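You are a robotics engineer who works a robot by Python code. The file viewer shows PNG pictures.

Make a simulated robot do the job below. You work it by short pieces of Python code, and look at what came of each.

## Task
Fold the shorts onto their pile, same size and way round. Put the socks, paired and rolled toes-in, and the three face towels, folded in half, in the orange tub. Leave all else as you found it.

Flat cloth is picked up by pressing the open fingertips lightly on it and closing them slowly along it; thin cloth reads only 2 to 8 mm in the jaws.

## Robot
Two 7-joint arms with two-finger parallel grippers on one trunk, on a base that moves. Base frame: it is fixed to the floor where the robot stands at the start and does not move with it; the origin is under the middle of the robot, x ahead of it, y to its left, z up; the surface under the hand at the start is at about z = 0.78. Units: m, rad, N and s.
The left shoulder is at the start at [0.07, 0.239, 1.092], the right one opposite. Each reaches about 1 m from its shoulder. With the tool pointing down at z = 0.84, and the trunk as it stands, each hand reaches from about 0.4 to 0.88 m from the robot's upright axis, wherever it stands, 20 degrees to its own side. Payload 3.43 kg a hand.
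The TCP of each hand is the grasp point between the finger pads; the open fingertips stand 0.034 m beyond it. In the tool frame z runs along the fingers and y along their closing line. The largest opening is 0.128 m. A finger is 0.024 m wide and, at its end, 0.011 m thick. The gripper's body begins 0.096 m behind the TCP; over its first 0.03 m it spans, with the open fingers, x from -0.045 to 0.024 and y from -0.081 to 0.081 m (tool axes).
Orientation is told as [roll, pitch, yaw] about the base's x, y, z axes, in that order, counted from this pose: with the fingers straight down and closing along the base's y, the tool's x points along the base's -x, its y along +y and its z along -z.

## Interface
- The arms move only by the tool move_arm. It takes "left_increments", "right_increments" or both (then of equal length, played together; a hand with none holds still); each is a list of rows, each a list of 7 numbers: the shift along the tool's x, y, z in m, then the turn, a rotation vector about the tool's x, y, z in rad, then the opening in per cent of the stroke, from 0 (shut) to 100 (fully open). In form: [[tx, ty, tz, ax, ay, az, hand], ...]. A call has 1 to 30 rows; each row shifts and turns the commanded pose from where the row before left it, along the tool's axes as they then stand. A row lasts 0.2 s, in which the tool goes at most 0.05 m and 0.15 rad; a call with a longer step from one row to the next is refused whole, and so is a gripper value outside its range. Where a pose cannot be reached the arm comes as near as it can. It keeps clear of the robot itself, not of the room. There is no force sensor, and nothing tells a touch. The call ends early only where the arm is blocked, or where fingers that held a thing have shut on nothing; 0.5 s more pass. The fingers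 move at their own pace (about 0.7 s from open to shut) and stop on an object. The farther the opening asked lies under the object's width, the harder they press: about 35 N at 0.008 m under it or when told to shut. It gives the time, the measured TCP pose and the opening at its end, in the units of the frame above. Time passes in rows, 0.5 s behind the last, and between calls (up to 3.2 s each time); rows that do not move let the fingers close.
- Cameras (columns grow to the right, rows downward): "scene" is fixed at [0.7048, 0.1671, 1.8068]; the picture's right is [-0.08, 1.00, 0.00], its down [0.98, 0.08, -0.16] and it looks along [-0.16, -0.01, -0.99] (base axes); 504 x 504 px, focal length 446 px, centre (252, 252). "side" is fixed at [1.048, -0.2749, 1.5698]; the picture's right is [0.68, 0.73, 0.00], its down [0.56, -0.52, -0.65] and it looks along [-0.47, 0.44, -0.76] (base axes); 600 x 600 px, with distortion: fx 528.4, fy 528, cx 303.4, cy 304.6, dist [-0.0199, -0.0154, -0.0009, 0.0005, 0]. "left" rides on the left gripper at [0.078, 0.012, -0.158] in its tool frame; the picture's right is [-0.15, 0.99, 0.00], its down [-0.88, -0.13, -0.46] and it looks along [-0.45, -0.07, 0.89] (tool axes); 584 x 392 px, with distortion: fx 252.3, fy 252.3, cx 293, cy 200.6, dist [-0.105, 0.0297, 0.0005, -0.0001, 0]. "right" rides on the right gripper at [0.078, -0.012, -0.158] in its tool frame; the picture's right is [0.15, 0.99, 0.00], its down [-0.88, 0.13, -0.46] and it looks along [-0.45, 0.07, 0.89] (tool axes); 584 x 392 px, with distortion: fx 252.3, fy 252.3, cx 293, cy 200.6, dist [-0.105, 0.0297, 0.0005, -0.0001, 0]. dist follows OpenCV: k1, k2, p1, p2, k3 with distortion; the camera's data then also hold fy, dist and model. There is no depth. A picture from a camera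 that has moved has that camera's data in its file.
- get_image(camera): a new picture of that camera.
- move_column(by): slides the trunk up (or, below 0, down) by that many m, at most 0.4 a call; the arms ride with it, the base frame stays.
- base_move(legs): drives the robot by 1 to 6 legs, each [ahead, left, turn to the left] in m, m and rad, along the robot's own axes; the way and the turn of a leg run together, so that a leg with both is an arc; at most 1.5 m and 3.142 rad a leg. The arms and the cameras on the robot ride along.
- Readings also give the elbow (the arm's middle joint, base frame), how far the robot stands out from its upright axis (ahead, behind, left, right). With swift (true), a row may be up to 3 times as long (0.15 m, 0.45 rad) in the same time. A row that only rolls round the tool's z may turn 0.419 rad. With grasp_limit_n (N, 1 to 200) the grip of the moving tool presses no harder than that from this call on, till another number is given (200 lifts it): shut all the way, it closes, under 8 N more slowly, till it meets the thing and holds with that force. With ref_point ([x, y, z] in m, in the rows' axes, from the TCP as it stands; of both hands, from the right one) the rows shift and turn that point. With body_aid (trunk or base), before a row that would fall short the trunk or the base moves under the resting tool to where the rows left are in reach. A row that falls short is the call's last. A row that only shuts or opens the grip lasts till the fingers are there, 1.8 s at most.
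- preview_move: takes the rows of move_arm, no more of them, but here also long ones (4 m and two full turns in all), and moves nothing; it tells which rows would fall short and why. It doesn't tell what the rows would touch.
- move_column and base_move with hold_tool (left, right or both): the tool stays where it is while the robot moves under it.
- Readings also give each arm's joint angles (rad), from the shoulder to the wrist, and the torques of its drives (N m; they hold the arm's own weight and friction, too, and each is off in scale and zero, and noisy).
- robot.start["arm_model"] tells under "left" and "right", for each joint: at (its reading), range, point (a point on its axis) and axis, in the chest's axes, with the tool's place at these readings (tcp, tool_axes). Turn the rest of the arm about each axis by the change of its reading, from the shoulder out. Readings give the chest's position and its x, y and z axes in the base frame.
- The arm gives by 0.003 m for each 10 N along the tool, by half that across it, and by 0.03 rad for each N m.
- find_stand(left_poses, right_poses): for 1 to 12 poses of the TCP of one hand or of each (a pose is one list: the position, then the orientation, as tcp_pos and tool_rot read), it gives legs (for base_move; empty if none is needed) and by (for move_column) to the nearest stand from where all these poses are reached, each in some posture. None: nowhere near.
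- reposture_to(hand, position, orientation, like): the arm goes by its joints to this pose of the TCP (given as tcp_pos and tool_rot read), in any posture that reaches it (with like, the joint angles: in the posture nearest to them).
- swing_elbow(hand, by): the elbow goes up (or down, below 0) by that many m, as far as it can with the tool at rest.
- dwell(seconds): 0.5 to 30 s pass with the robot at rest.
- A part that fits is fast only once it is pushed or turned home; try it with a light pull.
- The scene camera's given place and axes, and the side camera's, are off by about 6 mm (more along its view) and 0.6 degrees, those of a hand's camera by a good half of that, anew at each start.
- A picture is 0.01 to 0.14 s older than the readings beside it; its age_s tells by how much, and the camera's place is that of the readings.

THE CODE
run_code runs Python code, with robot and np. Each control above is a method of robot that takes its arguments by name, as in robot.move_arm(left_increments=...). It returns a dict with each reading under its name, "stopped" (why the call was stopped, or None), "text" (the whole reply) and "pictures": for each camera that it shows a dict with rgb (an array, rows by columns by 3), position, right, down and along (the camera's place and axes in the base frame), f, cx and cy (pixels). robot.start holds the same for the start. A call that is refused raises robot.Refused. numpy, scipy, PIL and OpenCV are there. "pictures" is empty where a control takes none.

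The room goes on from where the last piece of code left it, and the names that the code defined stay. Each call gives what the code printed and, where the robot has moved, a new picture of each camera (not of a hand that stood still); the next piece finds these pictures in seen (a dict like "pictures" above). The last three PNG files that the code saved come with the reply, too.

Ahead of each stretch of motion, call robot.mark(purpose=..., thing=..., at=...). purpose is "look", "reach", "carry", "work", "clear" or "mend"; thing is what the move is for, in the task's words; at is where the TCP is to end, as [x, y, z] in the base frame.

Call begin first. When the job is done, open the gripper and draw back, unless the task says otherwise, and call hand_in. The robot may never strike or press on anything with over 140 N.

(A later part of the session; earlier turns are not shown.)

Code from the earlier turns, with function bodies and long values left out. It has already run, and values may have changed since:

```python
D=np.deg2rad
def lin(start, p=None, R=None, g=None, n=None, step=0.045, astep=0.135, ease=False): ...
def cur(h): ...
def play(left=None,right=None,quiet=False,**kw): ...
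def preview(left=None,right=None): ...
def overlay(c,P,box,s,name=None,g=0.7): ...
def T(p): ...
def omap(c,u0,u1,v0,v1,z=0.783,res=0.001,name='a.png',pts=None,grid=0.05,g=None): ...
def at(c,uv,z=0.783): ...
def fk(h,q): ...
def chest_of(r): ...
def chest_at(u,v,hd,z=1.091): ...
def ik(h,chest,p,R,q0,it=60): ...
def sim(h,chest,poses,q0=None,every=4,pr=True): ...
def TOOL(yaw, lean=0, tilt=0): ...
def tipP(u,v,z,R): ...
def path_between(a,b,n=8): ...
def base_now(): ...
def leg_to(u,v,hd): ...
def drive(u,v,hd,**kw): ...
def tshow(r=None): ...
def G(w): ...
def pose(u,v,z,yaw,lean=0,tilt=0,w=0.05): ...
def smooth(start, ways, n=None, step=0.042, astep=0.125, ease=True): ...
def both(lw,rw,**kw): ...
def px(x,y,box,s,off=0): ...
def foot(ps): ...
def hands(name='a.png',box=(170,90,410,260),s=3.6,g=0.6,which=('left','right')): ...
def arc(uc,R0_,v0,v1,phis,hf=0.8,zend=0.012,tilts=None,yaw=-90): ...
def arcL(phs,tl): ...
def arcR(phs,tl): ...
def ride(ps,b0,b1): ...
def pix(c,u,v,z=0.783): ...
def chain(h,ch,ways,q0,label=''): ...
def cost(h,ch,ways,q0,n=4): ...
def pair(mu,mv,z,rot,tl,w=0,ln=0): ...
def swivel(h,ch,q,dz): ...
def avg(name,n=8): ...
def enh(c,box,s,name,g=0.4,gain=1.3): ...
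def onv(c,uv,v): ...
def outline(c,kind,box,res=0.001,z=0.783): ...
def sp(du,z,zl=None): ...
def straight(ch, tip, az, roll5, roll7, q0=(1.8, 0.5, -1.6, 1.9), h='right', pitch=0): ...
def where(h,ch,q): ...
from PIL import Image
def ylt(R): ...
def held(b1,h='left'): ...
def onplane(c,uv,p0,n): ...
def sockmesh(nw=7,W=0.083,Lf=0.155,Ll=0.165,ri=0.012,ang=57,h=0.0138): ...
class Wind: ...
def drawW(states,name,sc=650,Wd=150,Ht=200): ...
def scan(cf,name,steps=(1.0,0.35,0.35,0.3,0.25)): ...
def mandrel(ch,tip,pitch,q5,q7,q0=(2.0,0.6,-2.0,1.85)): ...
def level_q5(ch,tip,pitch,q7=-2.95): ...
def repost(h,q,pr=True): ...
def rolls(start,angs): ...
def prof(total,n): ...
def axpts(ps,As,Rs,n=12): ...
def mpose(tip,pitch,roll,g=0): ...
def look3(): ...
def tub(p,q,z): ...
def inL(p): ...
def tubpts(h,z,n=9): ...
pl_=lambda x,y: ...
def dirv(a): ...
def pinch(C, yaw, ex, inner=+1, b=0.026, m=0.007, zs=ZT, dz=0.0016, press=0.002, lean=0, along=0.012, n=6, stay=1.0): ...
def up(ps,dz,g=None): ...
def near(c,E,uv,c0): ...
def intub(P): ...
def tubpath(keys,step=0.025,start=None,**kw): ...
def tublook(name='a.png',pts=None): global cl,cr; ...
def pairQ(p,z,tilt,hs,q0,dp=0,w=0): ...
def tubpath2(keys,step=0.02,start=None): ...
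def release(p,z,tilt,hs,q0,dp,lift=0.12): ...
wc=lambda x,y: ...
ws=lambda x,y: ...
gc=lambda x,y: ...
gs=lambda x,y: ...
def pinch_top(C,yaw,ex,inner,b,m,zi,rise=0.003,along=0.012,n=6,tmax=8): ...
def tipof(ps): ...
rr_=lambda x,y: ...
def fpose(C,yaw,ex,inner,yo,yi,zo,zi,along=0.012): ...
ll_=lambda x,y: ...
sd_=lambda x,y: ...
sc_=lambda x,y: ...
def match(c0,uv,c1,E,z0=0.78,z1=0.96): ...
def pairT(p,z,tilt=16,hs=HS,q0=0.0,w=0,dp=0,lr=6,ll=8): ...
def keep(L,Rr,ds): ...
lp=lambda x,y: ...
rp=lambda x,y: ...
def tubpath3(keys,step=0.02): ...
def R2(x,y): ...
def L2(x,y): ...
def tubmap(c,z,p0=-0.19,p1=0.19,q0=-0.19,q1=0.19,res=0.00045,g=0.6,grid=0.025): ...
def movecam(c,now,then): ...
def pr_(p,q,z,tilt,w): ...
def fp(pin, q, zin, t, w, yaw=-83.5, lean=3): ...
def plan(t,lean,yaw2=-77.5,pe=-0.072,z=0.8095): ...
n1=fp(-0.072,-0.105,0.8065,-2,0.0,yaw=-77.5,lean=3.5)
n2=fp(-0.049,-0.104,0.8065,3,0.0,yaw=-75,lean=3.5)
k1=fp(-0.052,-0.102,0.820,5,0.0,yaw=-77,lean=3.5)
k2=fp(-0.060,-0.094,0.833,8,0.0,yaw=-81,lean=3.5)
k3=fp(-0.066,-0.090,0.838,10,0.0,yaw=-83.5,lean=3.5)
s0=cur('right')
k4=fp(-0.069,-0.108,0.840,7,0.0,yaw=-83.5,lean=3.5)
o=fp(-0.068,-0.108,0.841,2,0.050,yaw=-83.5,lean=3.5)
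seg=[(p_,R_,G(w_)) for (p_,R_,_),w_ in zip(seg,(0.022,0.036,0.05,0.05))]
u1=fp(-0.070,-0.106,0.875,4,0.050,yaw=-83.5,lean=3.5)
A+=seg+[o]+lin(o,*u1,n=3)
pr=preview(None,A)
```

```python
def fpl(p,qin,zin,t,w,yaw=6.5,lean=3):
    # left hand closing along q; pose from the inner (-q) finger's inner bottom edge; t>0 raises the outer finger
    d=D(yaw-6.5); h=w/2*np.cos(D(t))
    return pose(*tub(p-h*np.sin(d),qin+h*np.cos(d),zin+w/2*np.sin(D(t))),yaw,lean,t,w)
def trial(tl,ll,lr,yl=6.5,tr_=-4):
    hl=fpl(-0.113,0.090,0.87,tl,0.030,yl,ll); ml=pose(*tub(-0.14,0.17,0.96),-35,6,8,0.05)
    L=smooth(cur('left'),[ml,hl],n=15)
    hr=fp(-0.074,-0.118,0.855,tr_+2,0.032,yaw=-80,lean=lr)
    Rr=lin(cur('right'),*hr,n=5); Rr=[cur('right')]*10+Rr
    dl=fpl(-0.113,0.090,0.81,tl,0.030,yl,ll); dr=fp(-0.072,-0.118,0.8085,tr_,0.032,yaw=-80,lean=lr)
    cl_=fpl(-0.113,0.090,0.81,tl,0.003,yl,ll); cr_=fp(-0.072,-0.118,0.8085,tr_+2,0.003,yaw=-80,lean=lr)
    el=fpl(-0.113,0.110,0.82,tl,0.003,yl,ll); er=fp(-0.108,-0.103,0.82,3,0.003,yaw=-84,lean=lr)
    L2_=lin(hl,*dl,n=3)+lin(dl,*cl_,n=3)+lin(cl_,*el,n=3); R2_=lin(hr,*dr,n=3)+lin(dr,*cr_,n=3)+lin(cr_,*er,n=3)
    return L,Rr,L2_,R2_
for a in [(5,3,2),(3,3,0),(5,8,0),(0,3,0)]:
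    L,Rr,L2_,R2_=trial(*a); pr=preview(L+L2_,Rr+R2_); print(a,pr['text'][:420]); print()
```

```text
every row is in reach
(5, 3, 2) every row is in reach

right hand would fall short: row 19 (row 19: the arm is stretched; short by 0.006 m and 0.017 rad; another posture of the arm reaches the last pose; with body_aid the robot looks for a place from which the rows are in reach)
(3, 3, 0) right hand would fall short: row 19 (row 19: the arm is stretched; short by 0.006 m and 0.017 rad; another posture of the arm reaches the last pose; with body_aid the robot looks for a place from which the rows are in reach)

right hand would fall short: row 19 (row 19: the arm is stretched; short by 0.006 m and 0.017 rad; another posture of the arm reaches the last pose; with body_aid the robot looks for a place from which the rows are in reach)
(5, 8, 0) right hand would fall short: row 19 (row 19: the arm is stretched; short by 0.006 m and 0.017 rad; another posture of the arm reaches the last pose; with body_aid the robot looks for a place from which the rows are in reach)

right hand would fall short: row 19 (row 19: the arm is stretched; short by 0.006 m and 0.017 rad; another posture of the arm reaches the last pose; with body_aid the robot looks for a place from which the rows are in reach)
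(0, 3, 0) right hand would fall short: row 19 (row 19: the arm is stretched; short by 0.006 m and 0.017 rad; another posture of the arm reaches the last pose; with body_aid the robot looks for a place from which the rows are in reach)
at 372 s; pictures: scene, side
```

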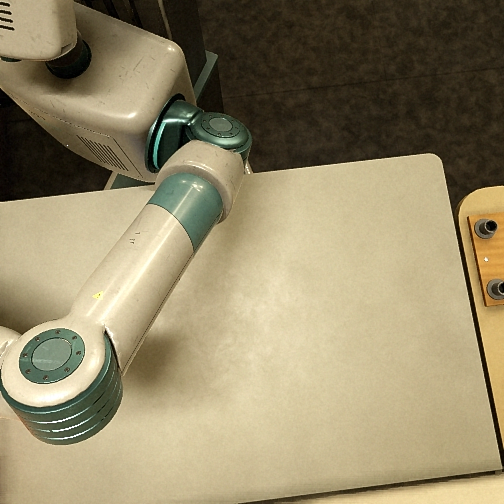

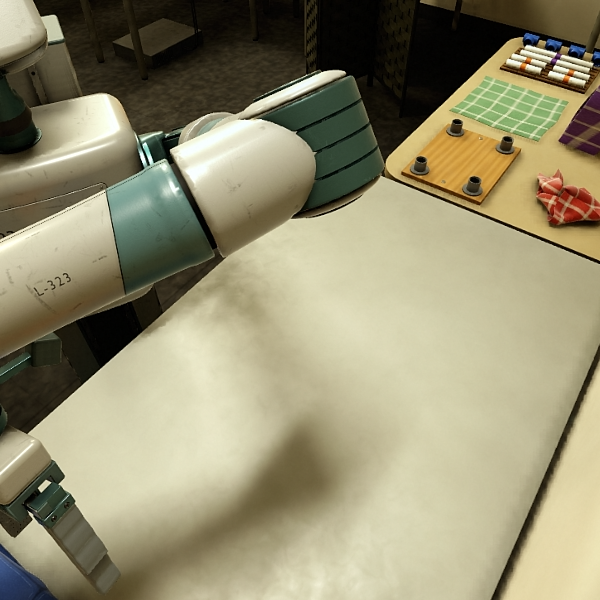

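```python
L,Rr,L2_,R2_=trial(4,3,3)
pr=preview(L+L2_,Rr+R2_); print(pr['text'][:200])
if 'every row' in pr['text']:
    robot.mark(purpose='mend',thing='green face towel',at=list(map(float,L[-1][0])))
    r=play(L,Rr,grasp_limit_n=200)
    cr=avg('right',6); cl=avg('left',6)
    Image.fromarray(np.hstack([tubmap(cl,0.818),tubmap(cr,0.818)])).save('a.png')
    overlay(cl,None,(150,60,450,280),4,g=0.5).save('b.png')
    print(intub(T(cr['position'])),intub(T(cl['position'])))
```

```text
every row is in reach
every row is in reach
t 376.1 stopped None base [  0.26   -0.176 -30.164] chest z 1.0923
  left tip [ 0.7697 -0.626   0.8713] ylt [6.4 3.  4.3] w 0.0309 err mm [-0.1 -0.8  0.3] q [ 1.86 -0.22 -2.01  0.91  2.06 -1.44  1.67] elb [ 0.72 -0.31  1.2 ] tq [26.8, 4.59, 6.51, -4.66]
  right tip [ 0.8184 -0.8458  0.8547] ylt [-80.    2.8  -1.8] w 0.0315 err mm [ 0.2 -0.6 -0.9] q [ 1.62  0.33 -1.57  0.62 -1.62  1.62 -1.98] elb [ 0.5  -0.72  1.11] tq [30.22, 0.59, 3.56, 0.5]
[-0.102  -0.0335  1.0436] [-0.1987  0.1023  1.059 ]
at 376 s; pictures: scene, right, left, side, a.png, b.png
```

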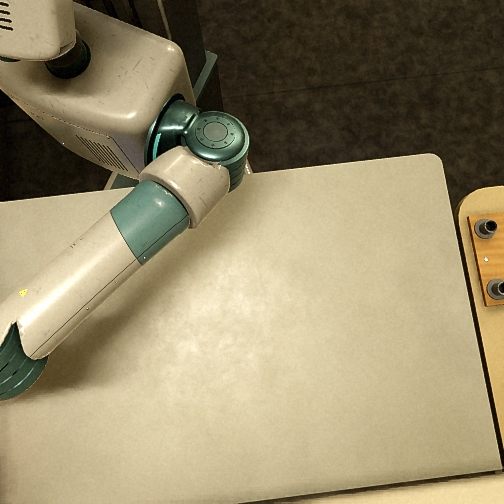

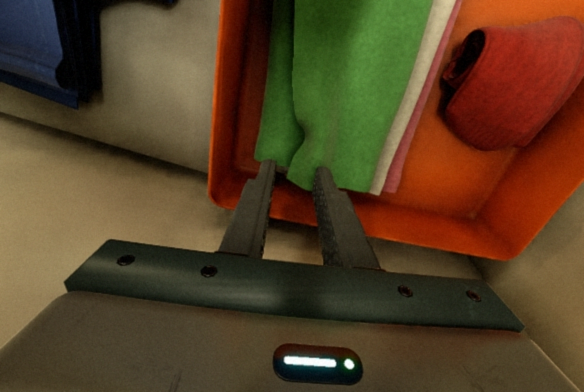

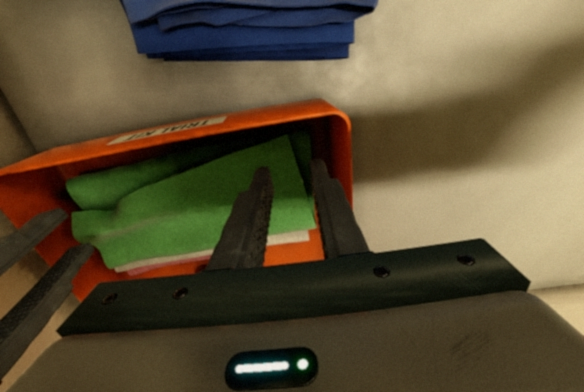

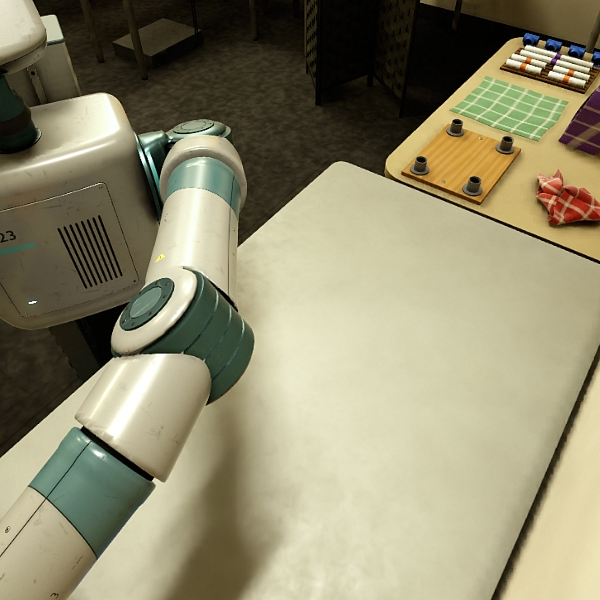

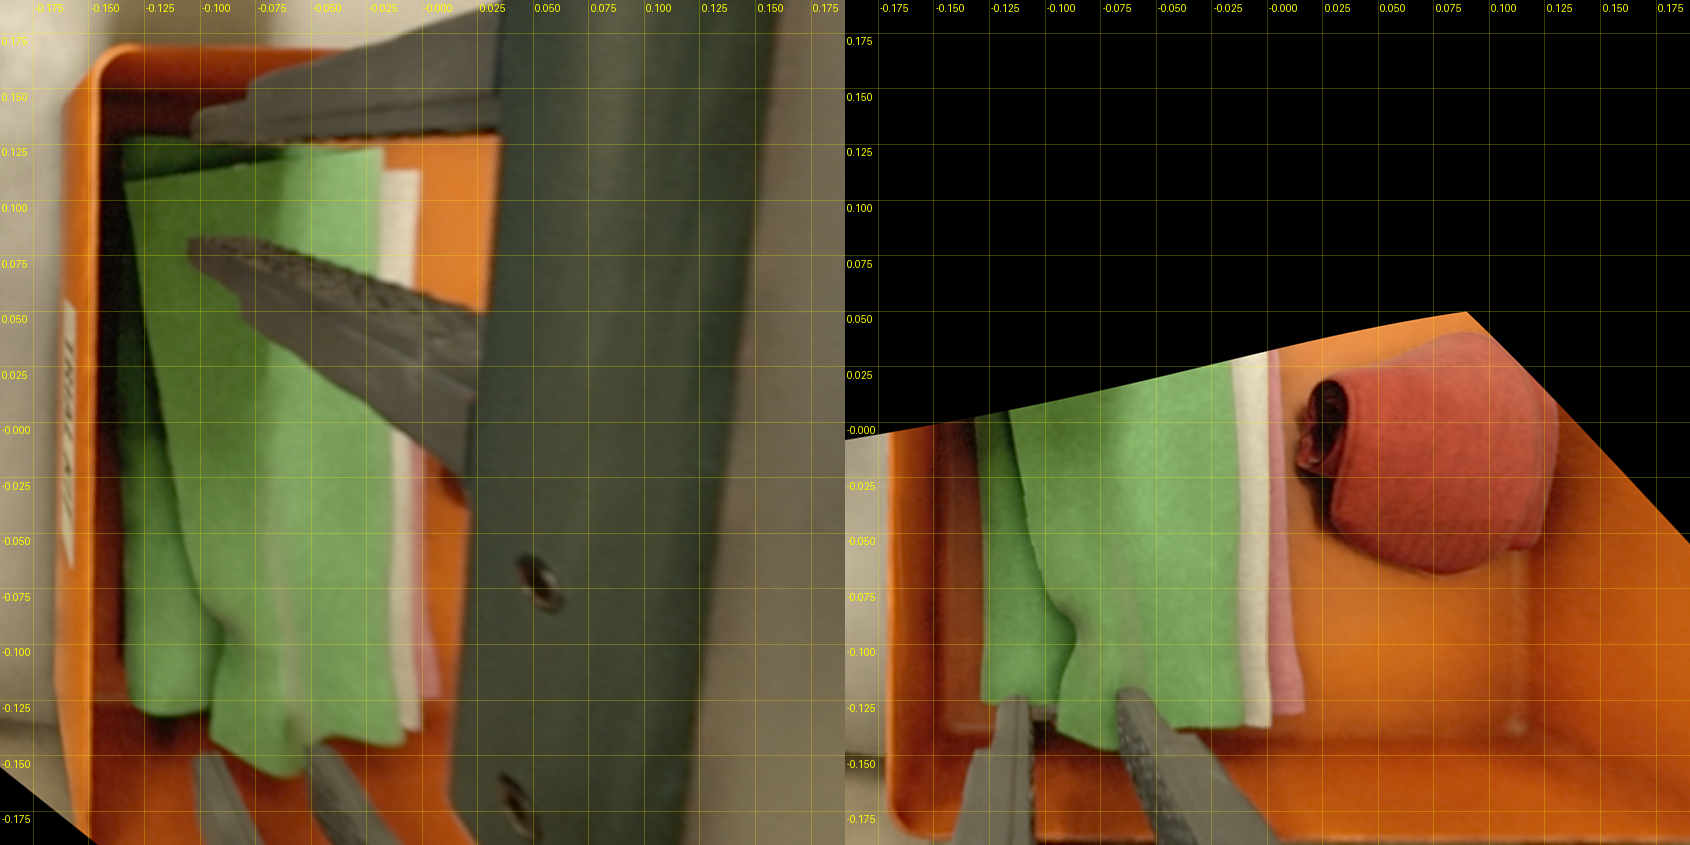

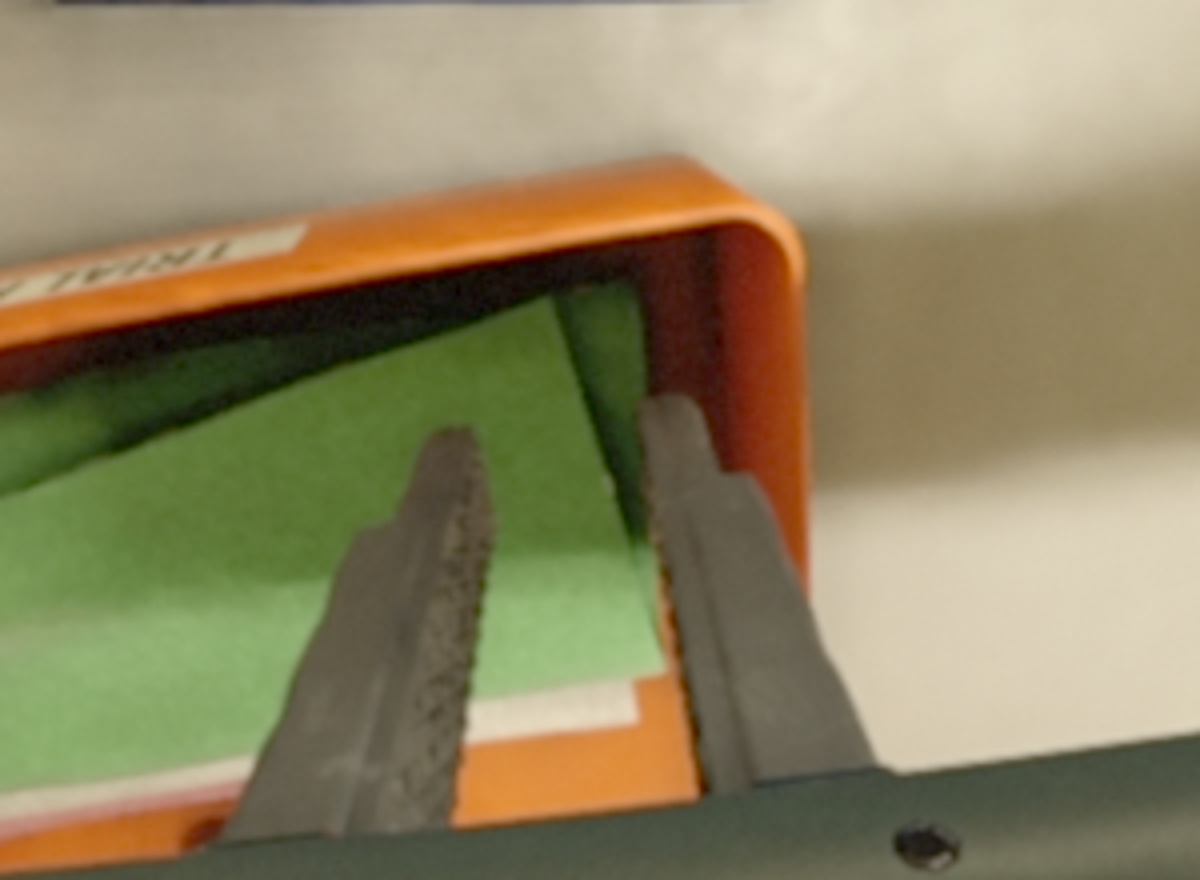

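```python
dl=fpl(-0.114,0.090,0.808,4.5,0.030,6.5,3); dr=fp(-0.072,-0.118,0.809,-4,0.033,yaw=-80,lean=3)
L=lin(cur('left'),*fpl(-0.114,0.090,0.825,4.5,0.030,6.5,3),n=3); L+=lin(L[-1],*dl,n=2)
Rr=lin(cur('right'),*dr,n=5)
for wl,wr in zip(np.linspace(0.030,0.003,7)[1:],np.linspace(0.033,0.003,7)[1:]):
    L.append(fpl(-0.114,0.090,0.808+0.001*(0.03-wl)/0.027,4.5,wl,6.5,3)); Rr.append(fp(-0.072,-0.118,0.809+0.001*(0.033-wr)/0.03,-4+2*(0.033-wr)/0.03,wr,yaw=-80,lean=3))
L+=[(L[-1][0],L[-1][1],0)]*2; Rr+=[(Rr[-1][0],Rr[-1][1],0)]*2
pr=preview(L,Rr); print(pr['text'][:200])
if 'every row' in pr['text']:
    r=play(L,Rr,grasp_limit_n=18)
    cr=avg('right',6); cl=avg('left',6)
    Image.fromarray(np.hstack([tubmap(cl,0.815),tubmap(cr,0.815)])).save('a.png')
    a=overlay(cl,None,(190,90,390,260),4.5,g=0.45); b=overlay(cr,None,(200,70,400,240),4.5,g=0.5)
    Image.fromarray(np.hstack([a,b])).save('b.png')
```

```text
every row is in reach
every row is in reach
t 379.6 stopped None base [  0.26   -0.176 -30.164] chest z 1.0916
  left tip [ 0.771  -0.6386  0.81  ] ylt [6.5 3.1 4.4] w 0.0029 err mm [0.5 0.3 0.8] q [ 1.76 -0.28 -2.06  0.83  2.03 -1.39  1.64] elb [ 0.71 -0.33  1.15] tq [26.18, 3.55, 5.76, -4.59]
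  right tip [ 0.836  -0.844   0.8095] ylt [-80.    2.9  -1.9] w 0.0094 err mm [ 1.7 -1.6 -0.6] q [ 1.56  0.22 -1.58  0.41 -1.62  1.56 -2.08] elb [ 0.53 -0.68  1.09] tq [30.27, 0.31, 1.69, 0.37]
at 380 s; pictures: scene, right, left, side, a.png, b.png
```

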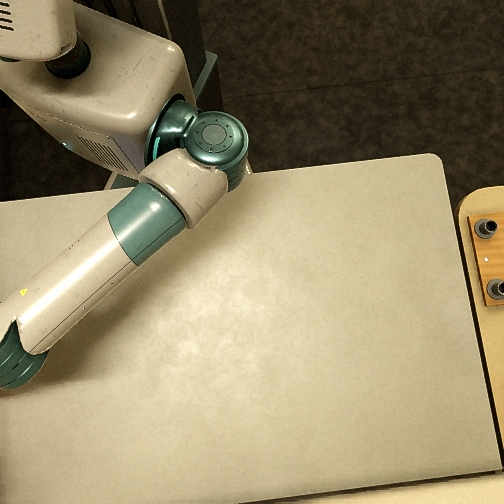

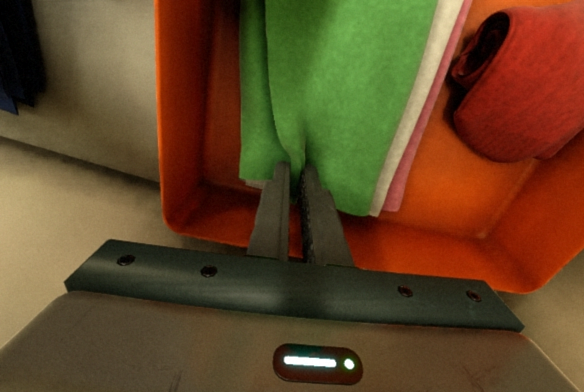

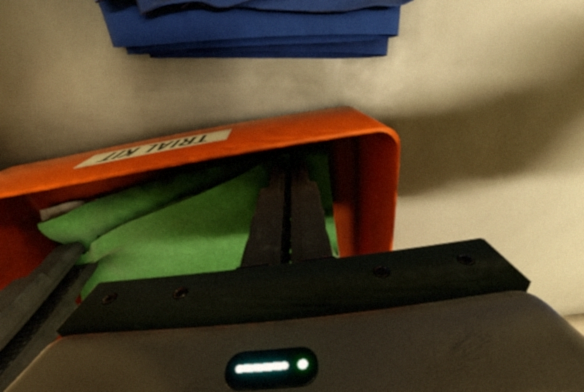

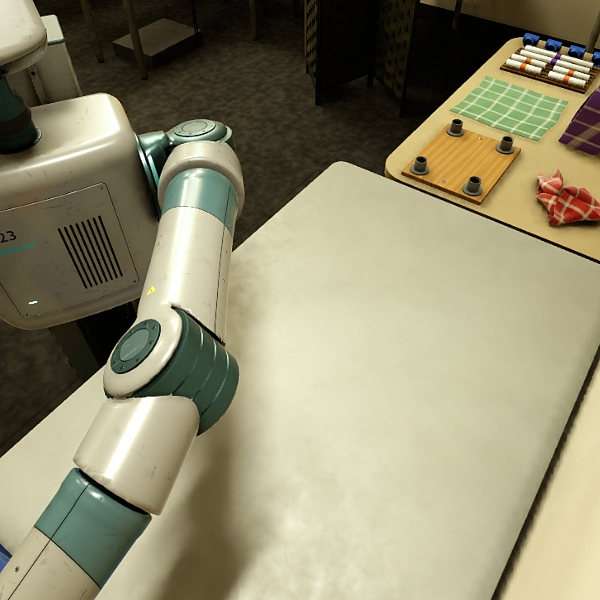

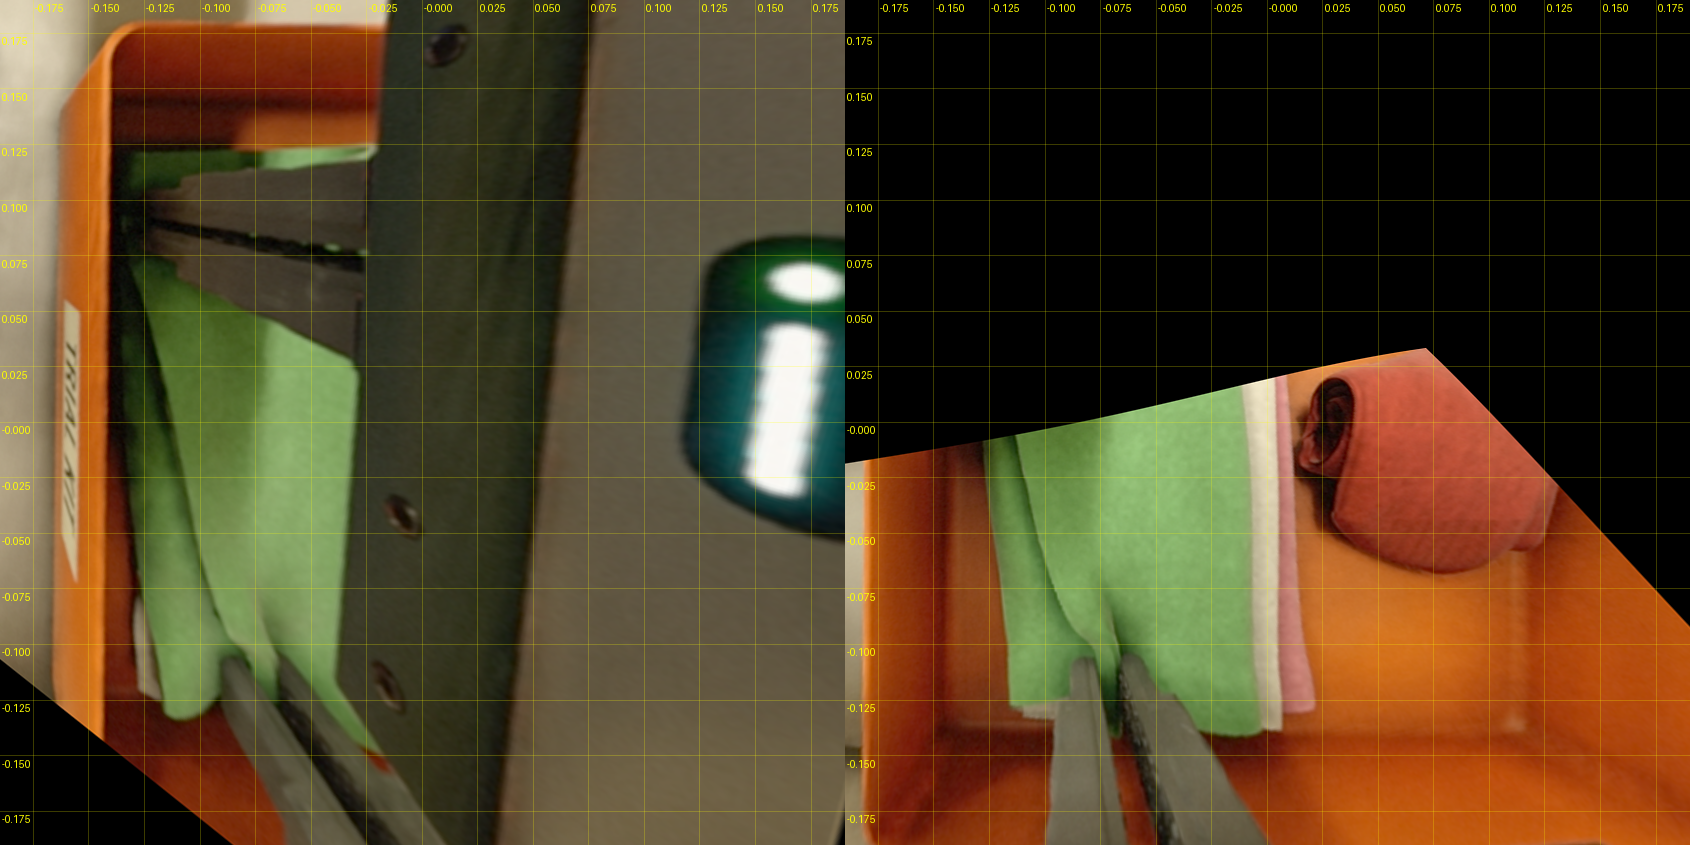

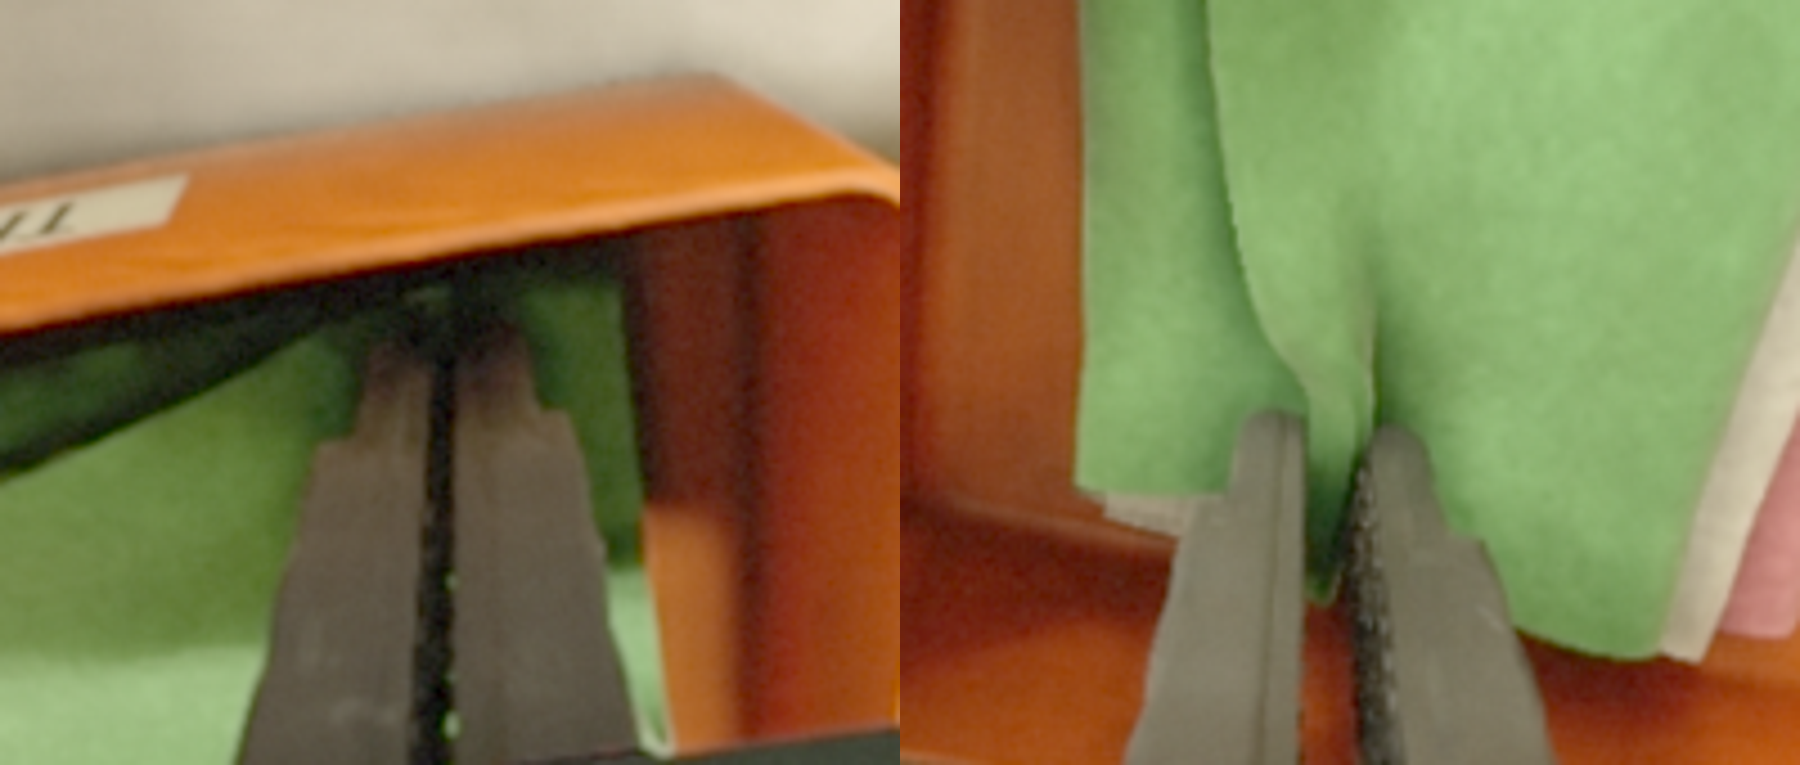

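```python
rr=robot.get_image(camera='right'); print({k:(v if k!='pictures' else None) for k,v in rr.items()})
cr=avg('right',10); cl=avg('left',10)
a=overlay(cr,None,(235,110,355,230),7.5,g=0.5); b=overlay(cl,None,(20,180,140,300),7.5,g=0.45)
Image.fromarray(np.hstack([a,b])).save('b.png')
```

```text
{'stopped': None, 'text': 'taken', 'taken': '', 'pictures': None}
at 380 s; pictures: b.png
```

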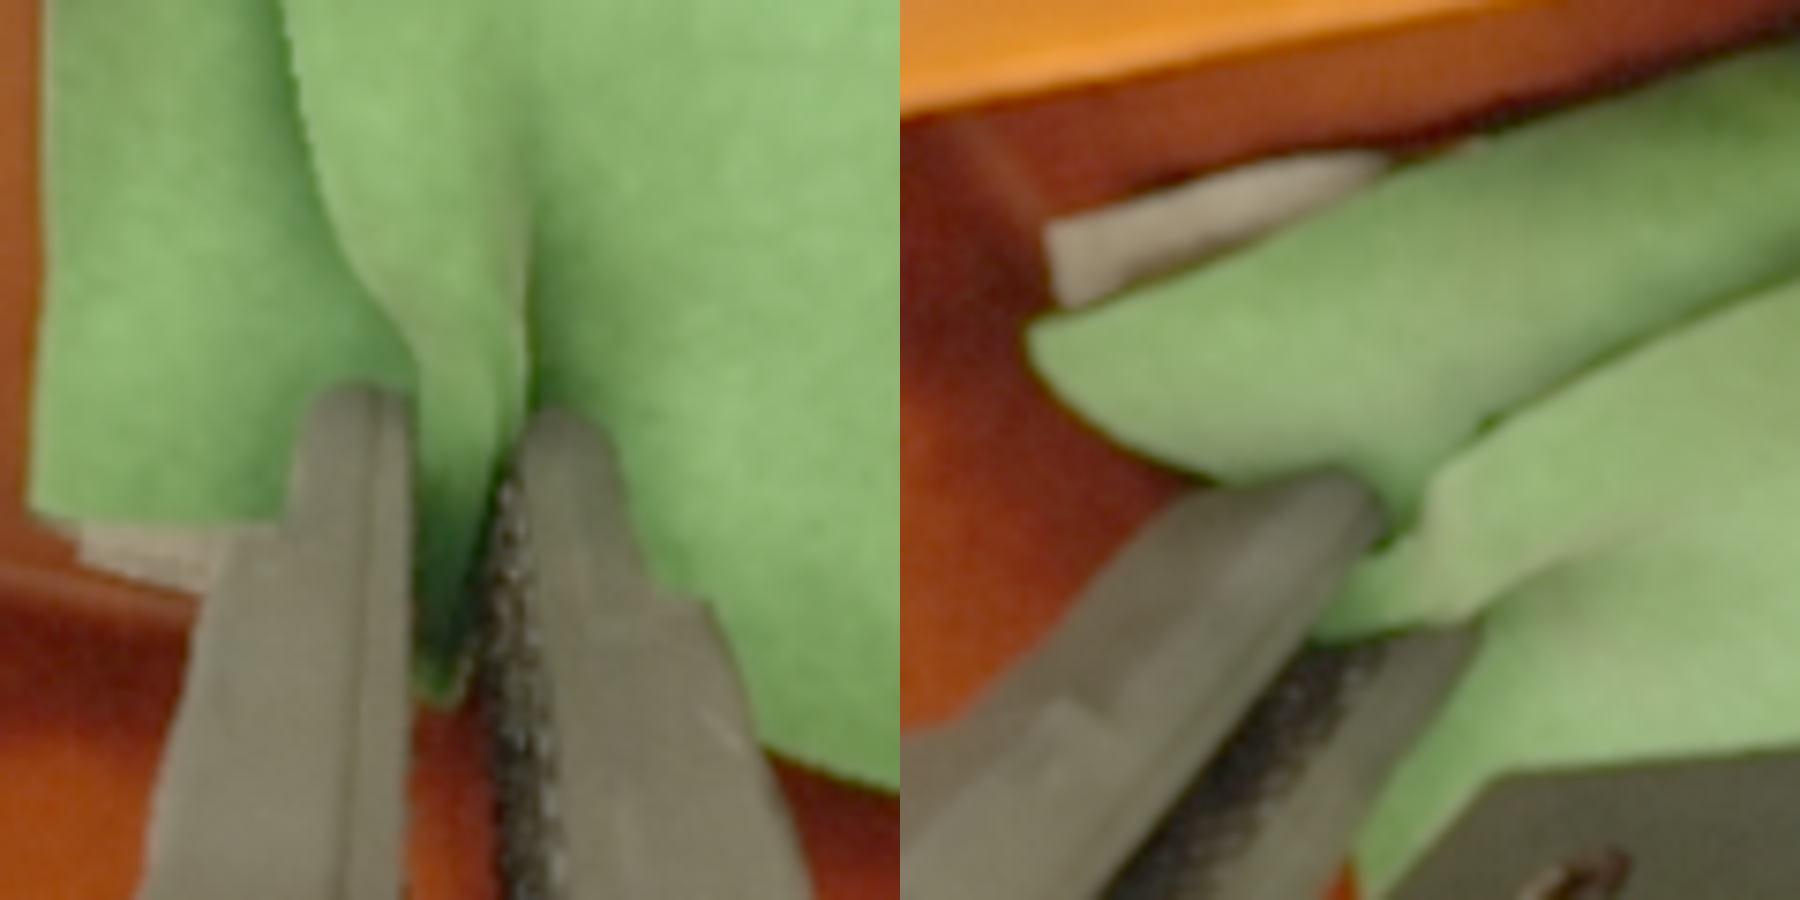

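```python
Rr=[]
for wr in (0.016,0.022,0.028,0.033):
    Rr.append(fp(-0.072,-0.118,0.8095,-3,wr,yaw=-80,lean=3))
Rr+=[Rr[-1]]+lin(Rr[-1],*fp(-0.072,-0.118,0.8148,-4,0.033,yaw=-80,lean=3),n=2)
pr=preview(None,Rr); print(pr['text'][:200])
if 'every row' in pr['text']:
    r=play(None,Rr)
    cr=avg('right',8); cl=avg('left',8)
    a=overlay(cr,None,(220,100,360,240),6.4,g=0.5); b=overlay(cl,None,(10,170,150,310),6.4,g=0.45)
    Image.fromarray(np.hstack([a,b])).save('b.png')
    Image.fromarray(np.hstack([tubmap(cl,0.818),tubmap(cr,0.818)])).save('a.png')
```

```text
every row is in reach
every row is in reach
t 382.1 stopped None base [  0.26   -0.176 -30.164] chest z 1.0916
  left tip [ 0.771  -0.6387  0.8099] ylt [6.5 3.1 4.4] w 0.0029 err mm [0.6 0.2 0.7] q [ 1.76 -0.28 -2.06  0.83  2.03 -1.39  1.65] elb [ 0.71 -0.33  1.15] tq [26.31, 3.21, 5.79, -4.54]
  right tip [ 0.8195 -0.845   0.8151] ylt [-79.9   3.1  -4.2] w 0.0326 err mm [-0.   0.3 -0.8] q [ 1.57  0.27 -1.6   0.53 -1.63  1.6  -2.02] elb [ 0.52 -0.7   1.09] tq [30.12, 1.12, 2.93, 0.51]
at 382 s; pictures: scene, right, side, b.png, a.png
```

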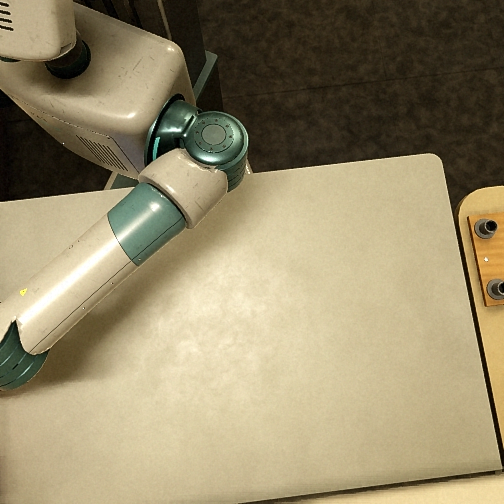

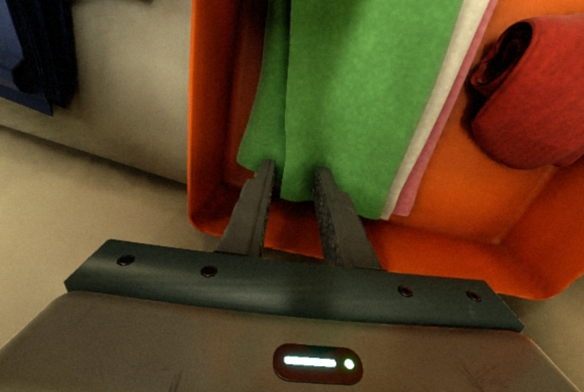

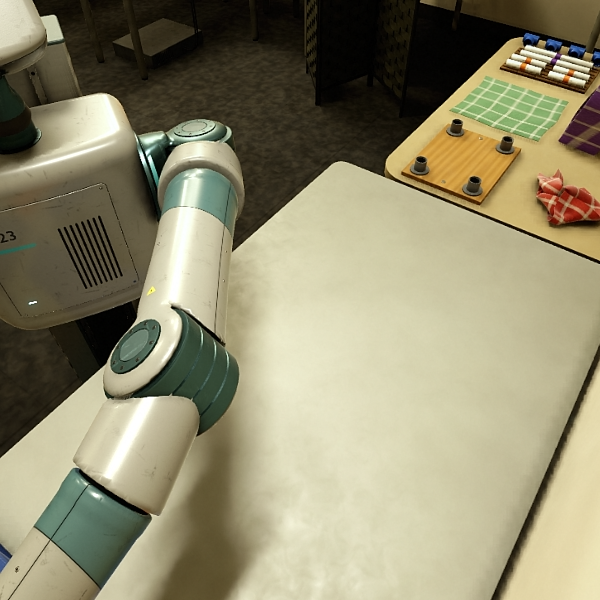

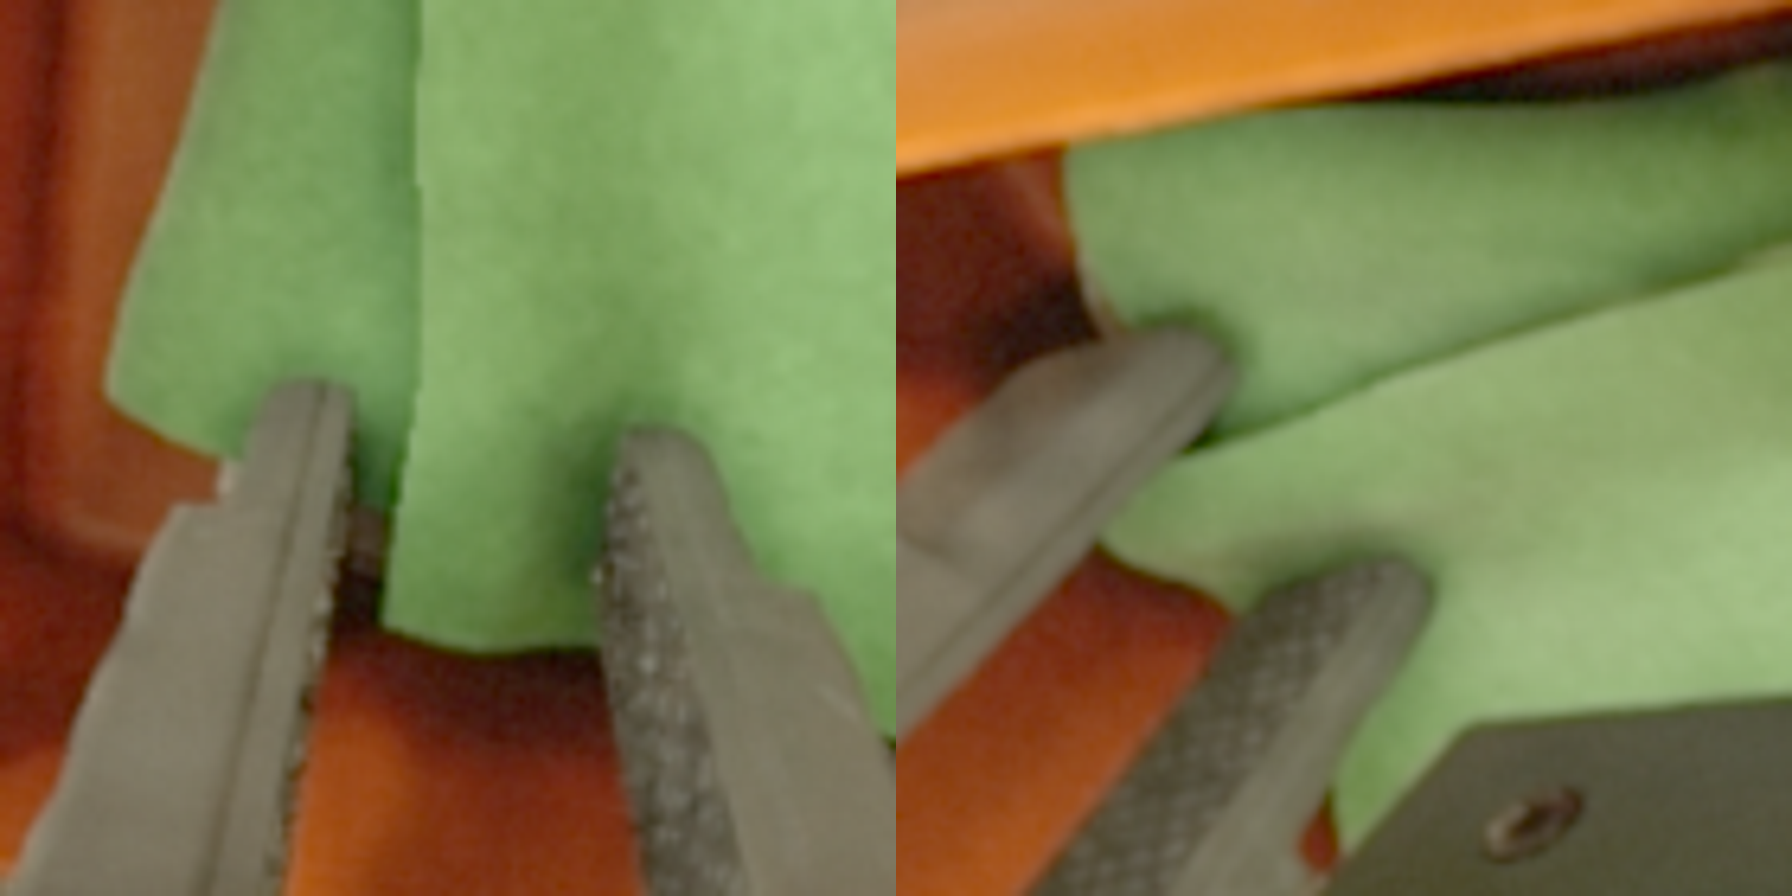

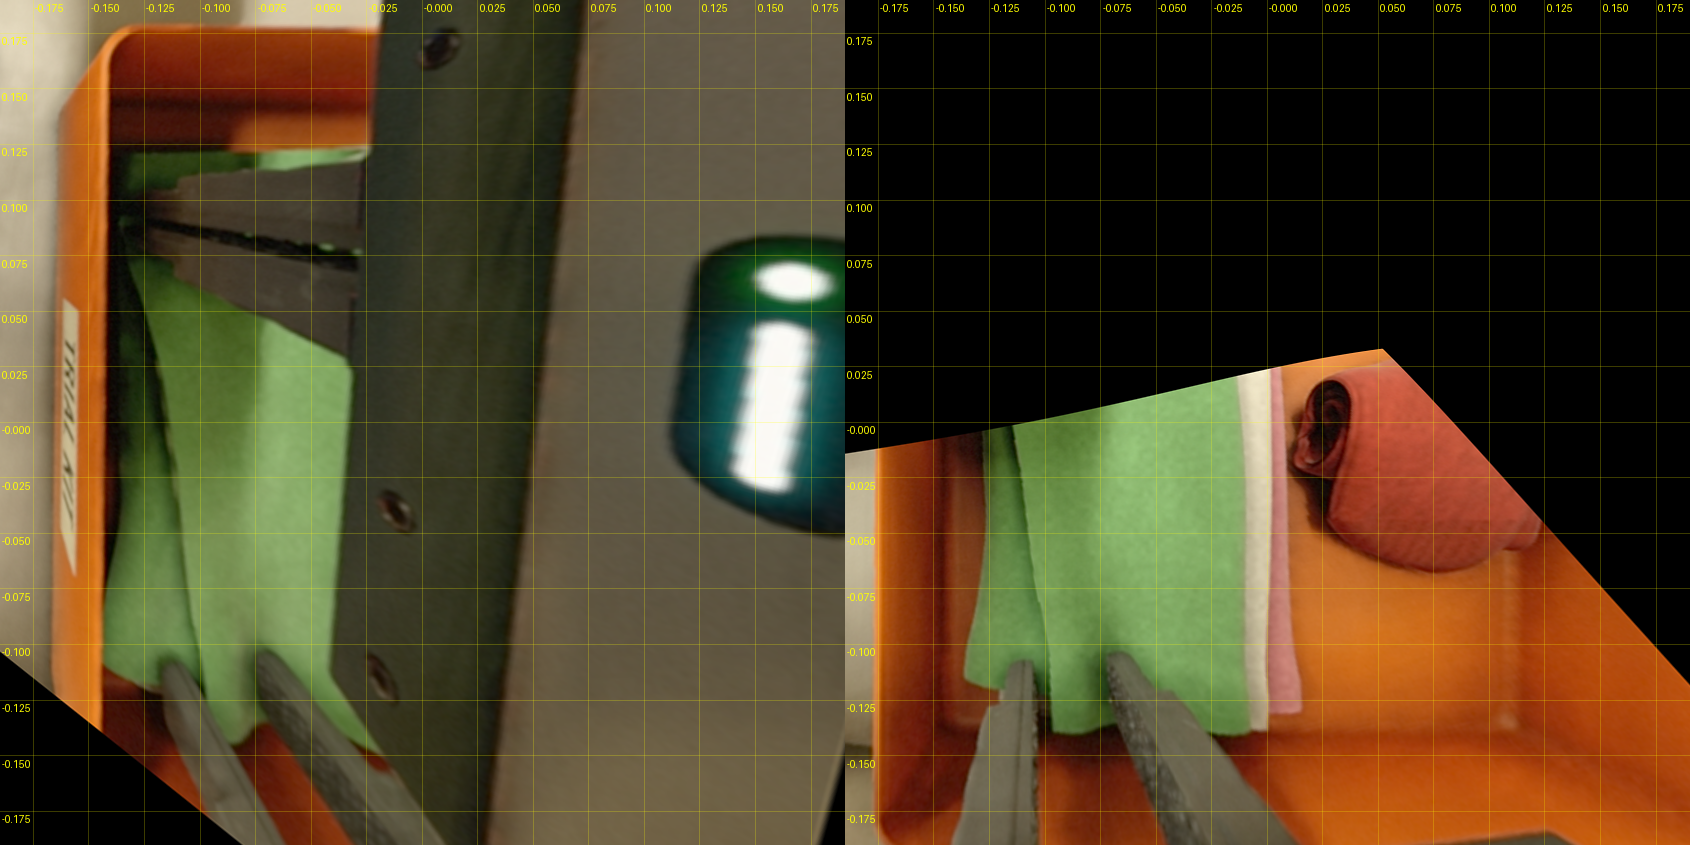

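```python
Rr=[]
for wr,z in zip((0.028,0.023,0.018,0.013,0.008,0.003),(0.8162,0.8168,0.8172,0.8175,0.8178,0.818)):
    Rr.append(fp(-0.072,-0.118,z,-4,wr,yaw=-80,lean=3))
Rr+=[(Rr[-1][0],Rr[-1][1],0)]*2
pr=preview(None,Rr); print(pr['text'][:200])
if 'every row' in pr['text']:
    r=play(None,Rr)
    cr=avg('right',8); cl=avg('left',8)
    a=overlay(cr,None,(220,100,360,240),6.4,g=0.5); b=overlay(cl,None,(10,170,150,310),6.4,g=0.45)
    Image.fromarray(np.hstack([a,b])).save('b.png')
    Image.fromarray(np.hstack([tubmap(cl,0.818),tubmap(cr,0.818)])).save('a.png')
```

```text
every row is in reach
every row is in reach
t 384.4 stopped None base [  0.26   -0.176 -30.164] chest z 1.0916
  left tip [ 0.7712 -0.6386  0.8098] ylt [6.6 3.1 4.4] w 0.0029 err mm [0.7 0.3 0.6] q [ 1.76 -0.28 -2.06  0.83  2.03 -1.39  1.65] elb [ 0.71 -0.33  1.15] tq [26.05, 3.02, 5.75, -4.54]
  right tip [ 0.8356 -0.8433  0.8175] ylt [-79.9   3.1  -3.9] w 0.0046 err mm [ 1.2 -0.7 -0.6] q [ 1.57  0.12 -1.59  0.21 -1.63  1.59 -2.18] elb [ 0.56 -0.65  1.09] tq [31.09, 1.62, 0.55, 0.28]
at 384 s; pictures: scene, right, side, b.png, a.png
```

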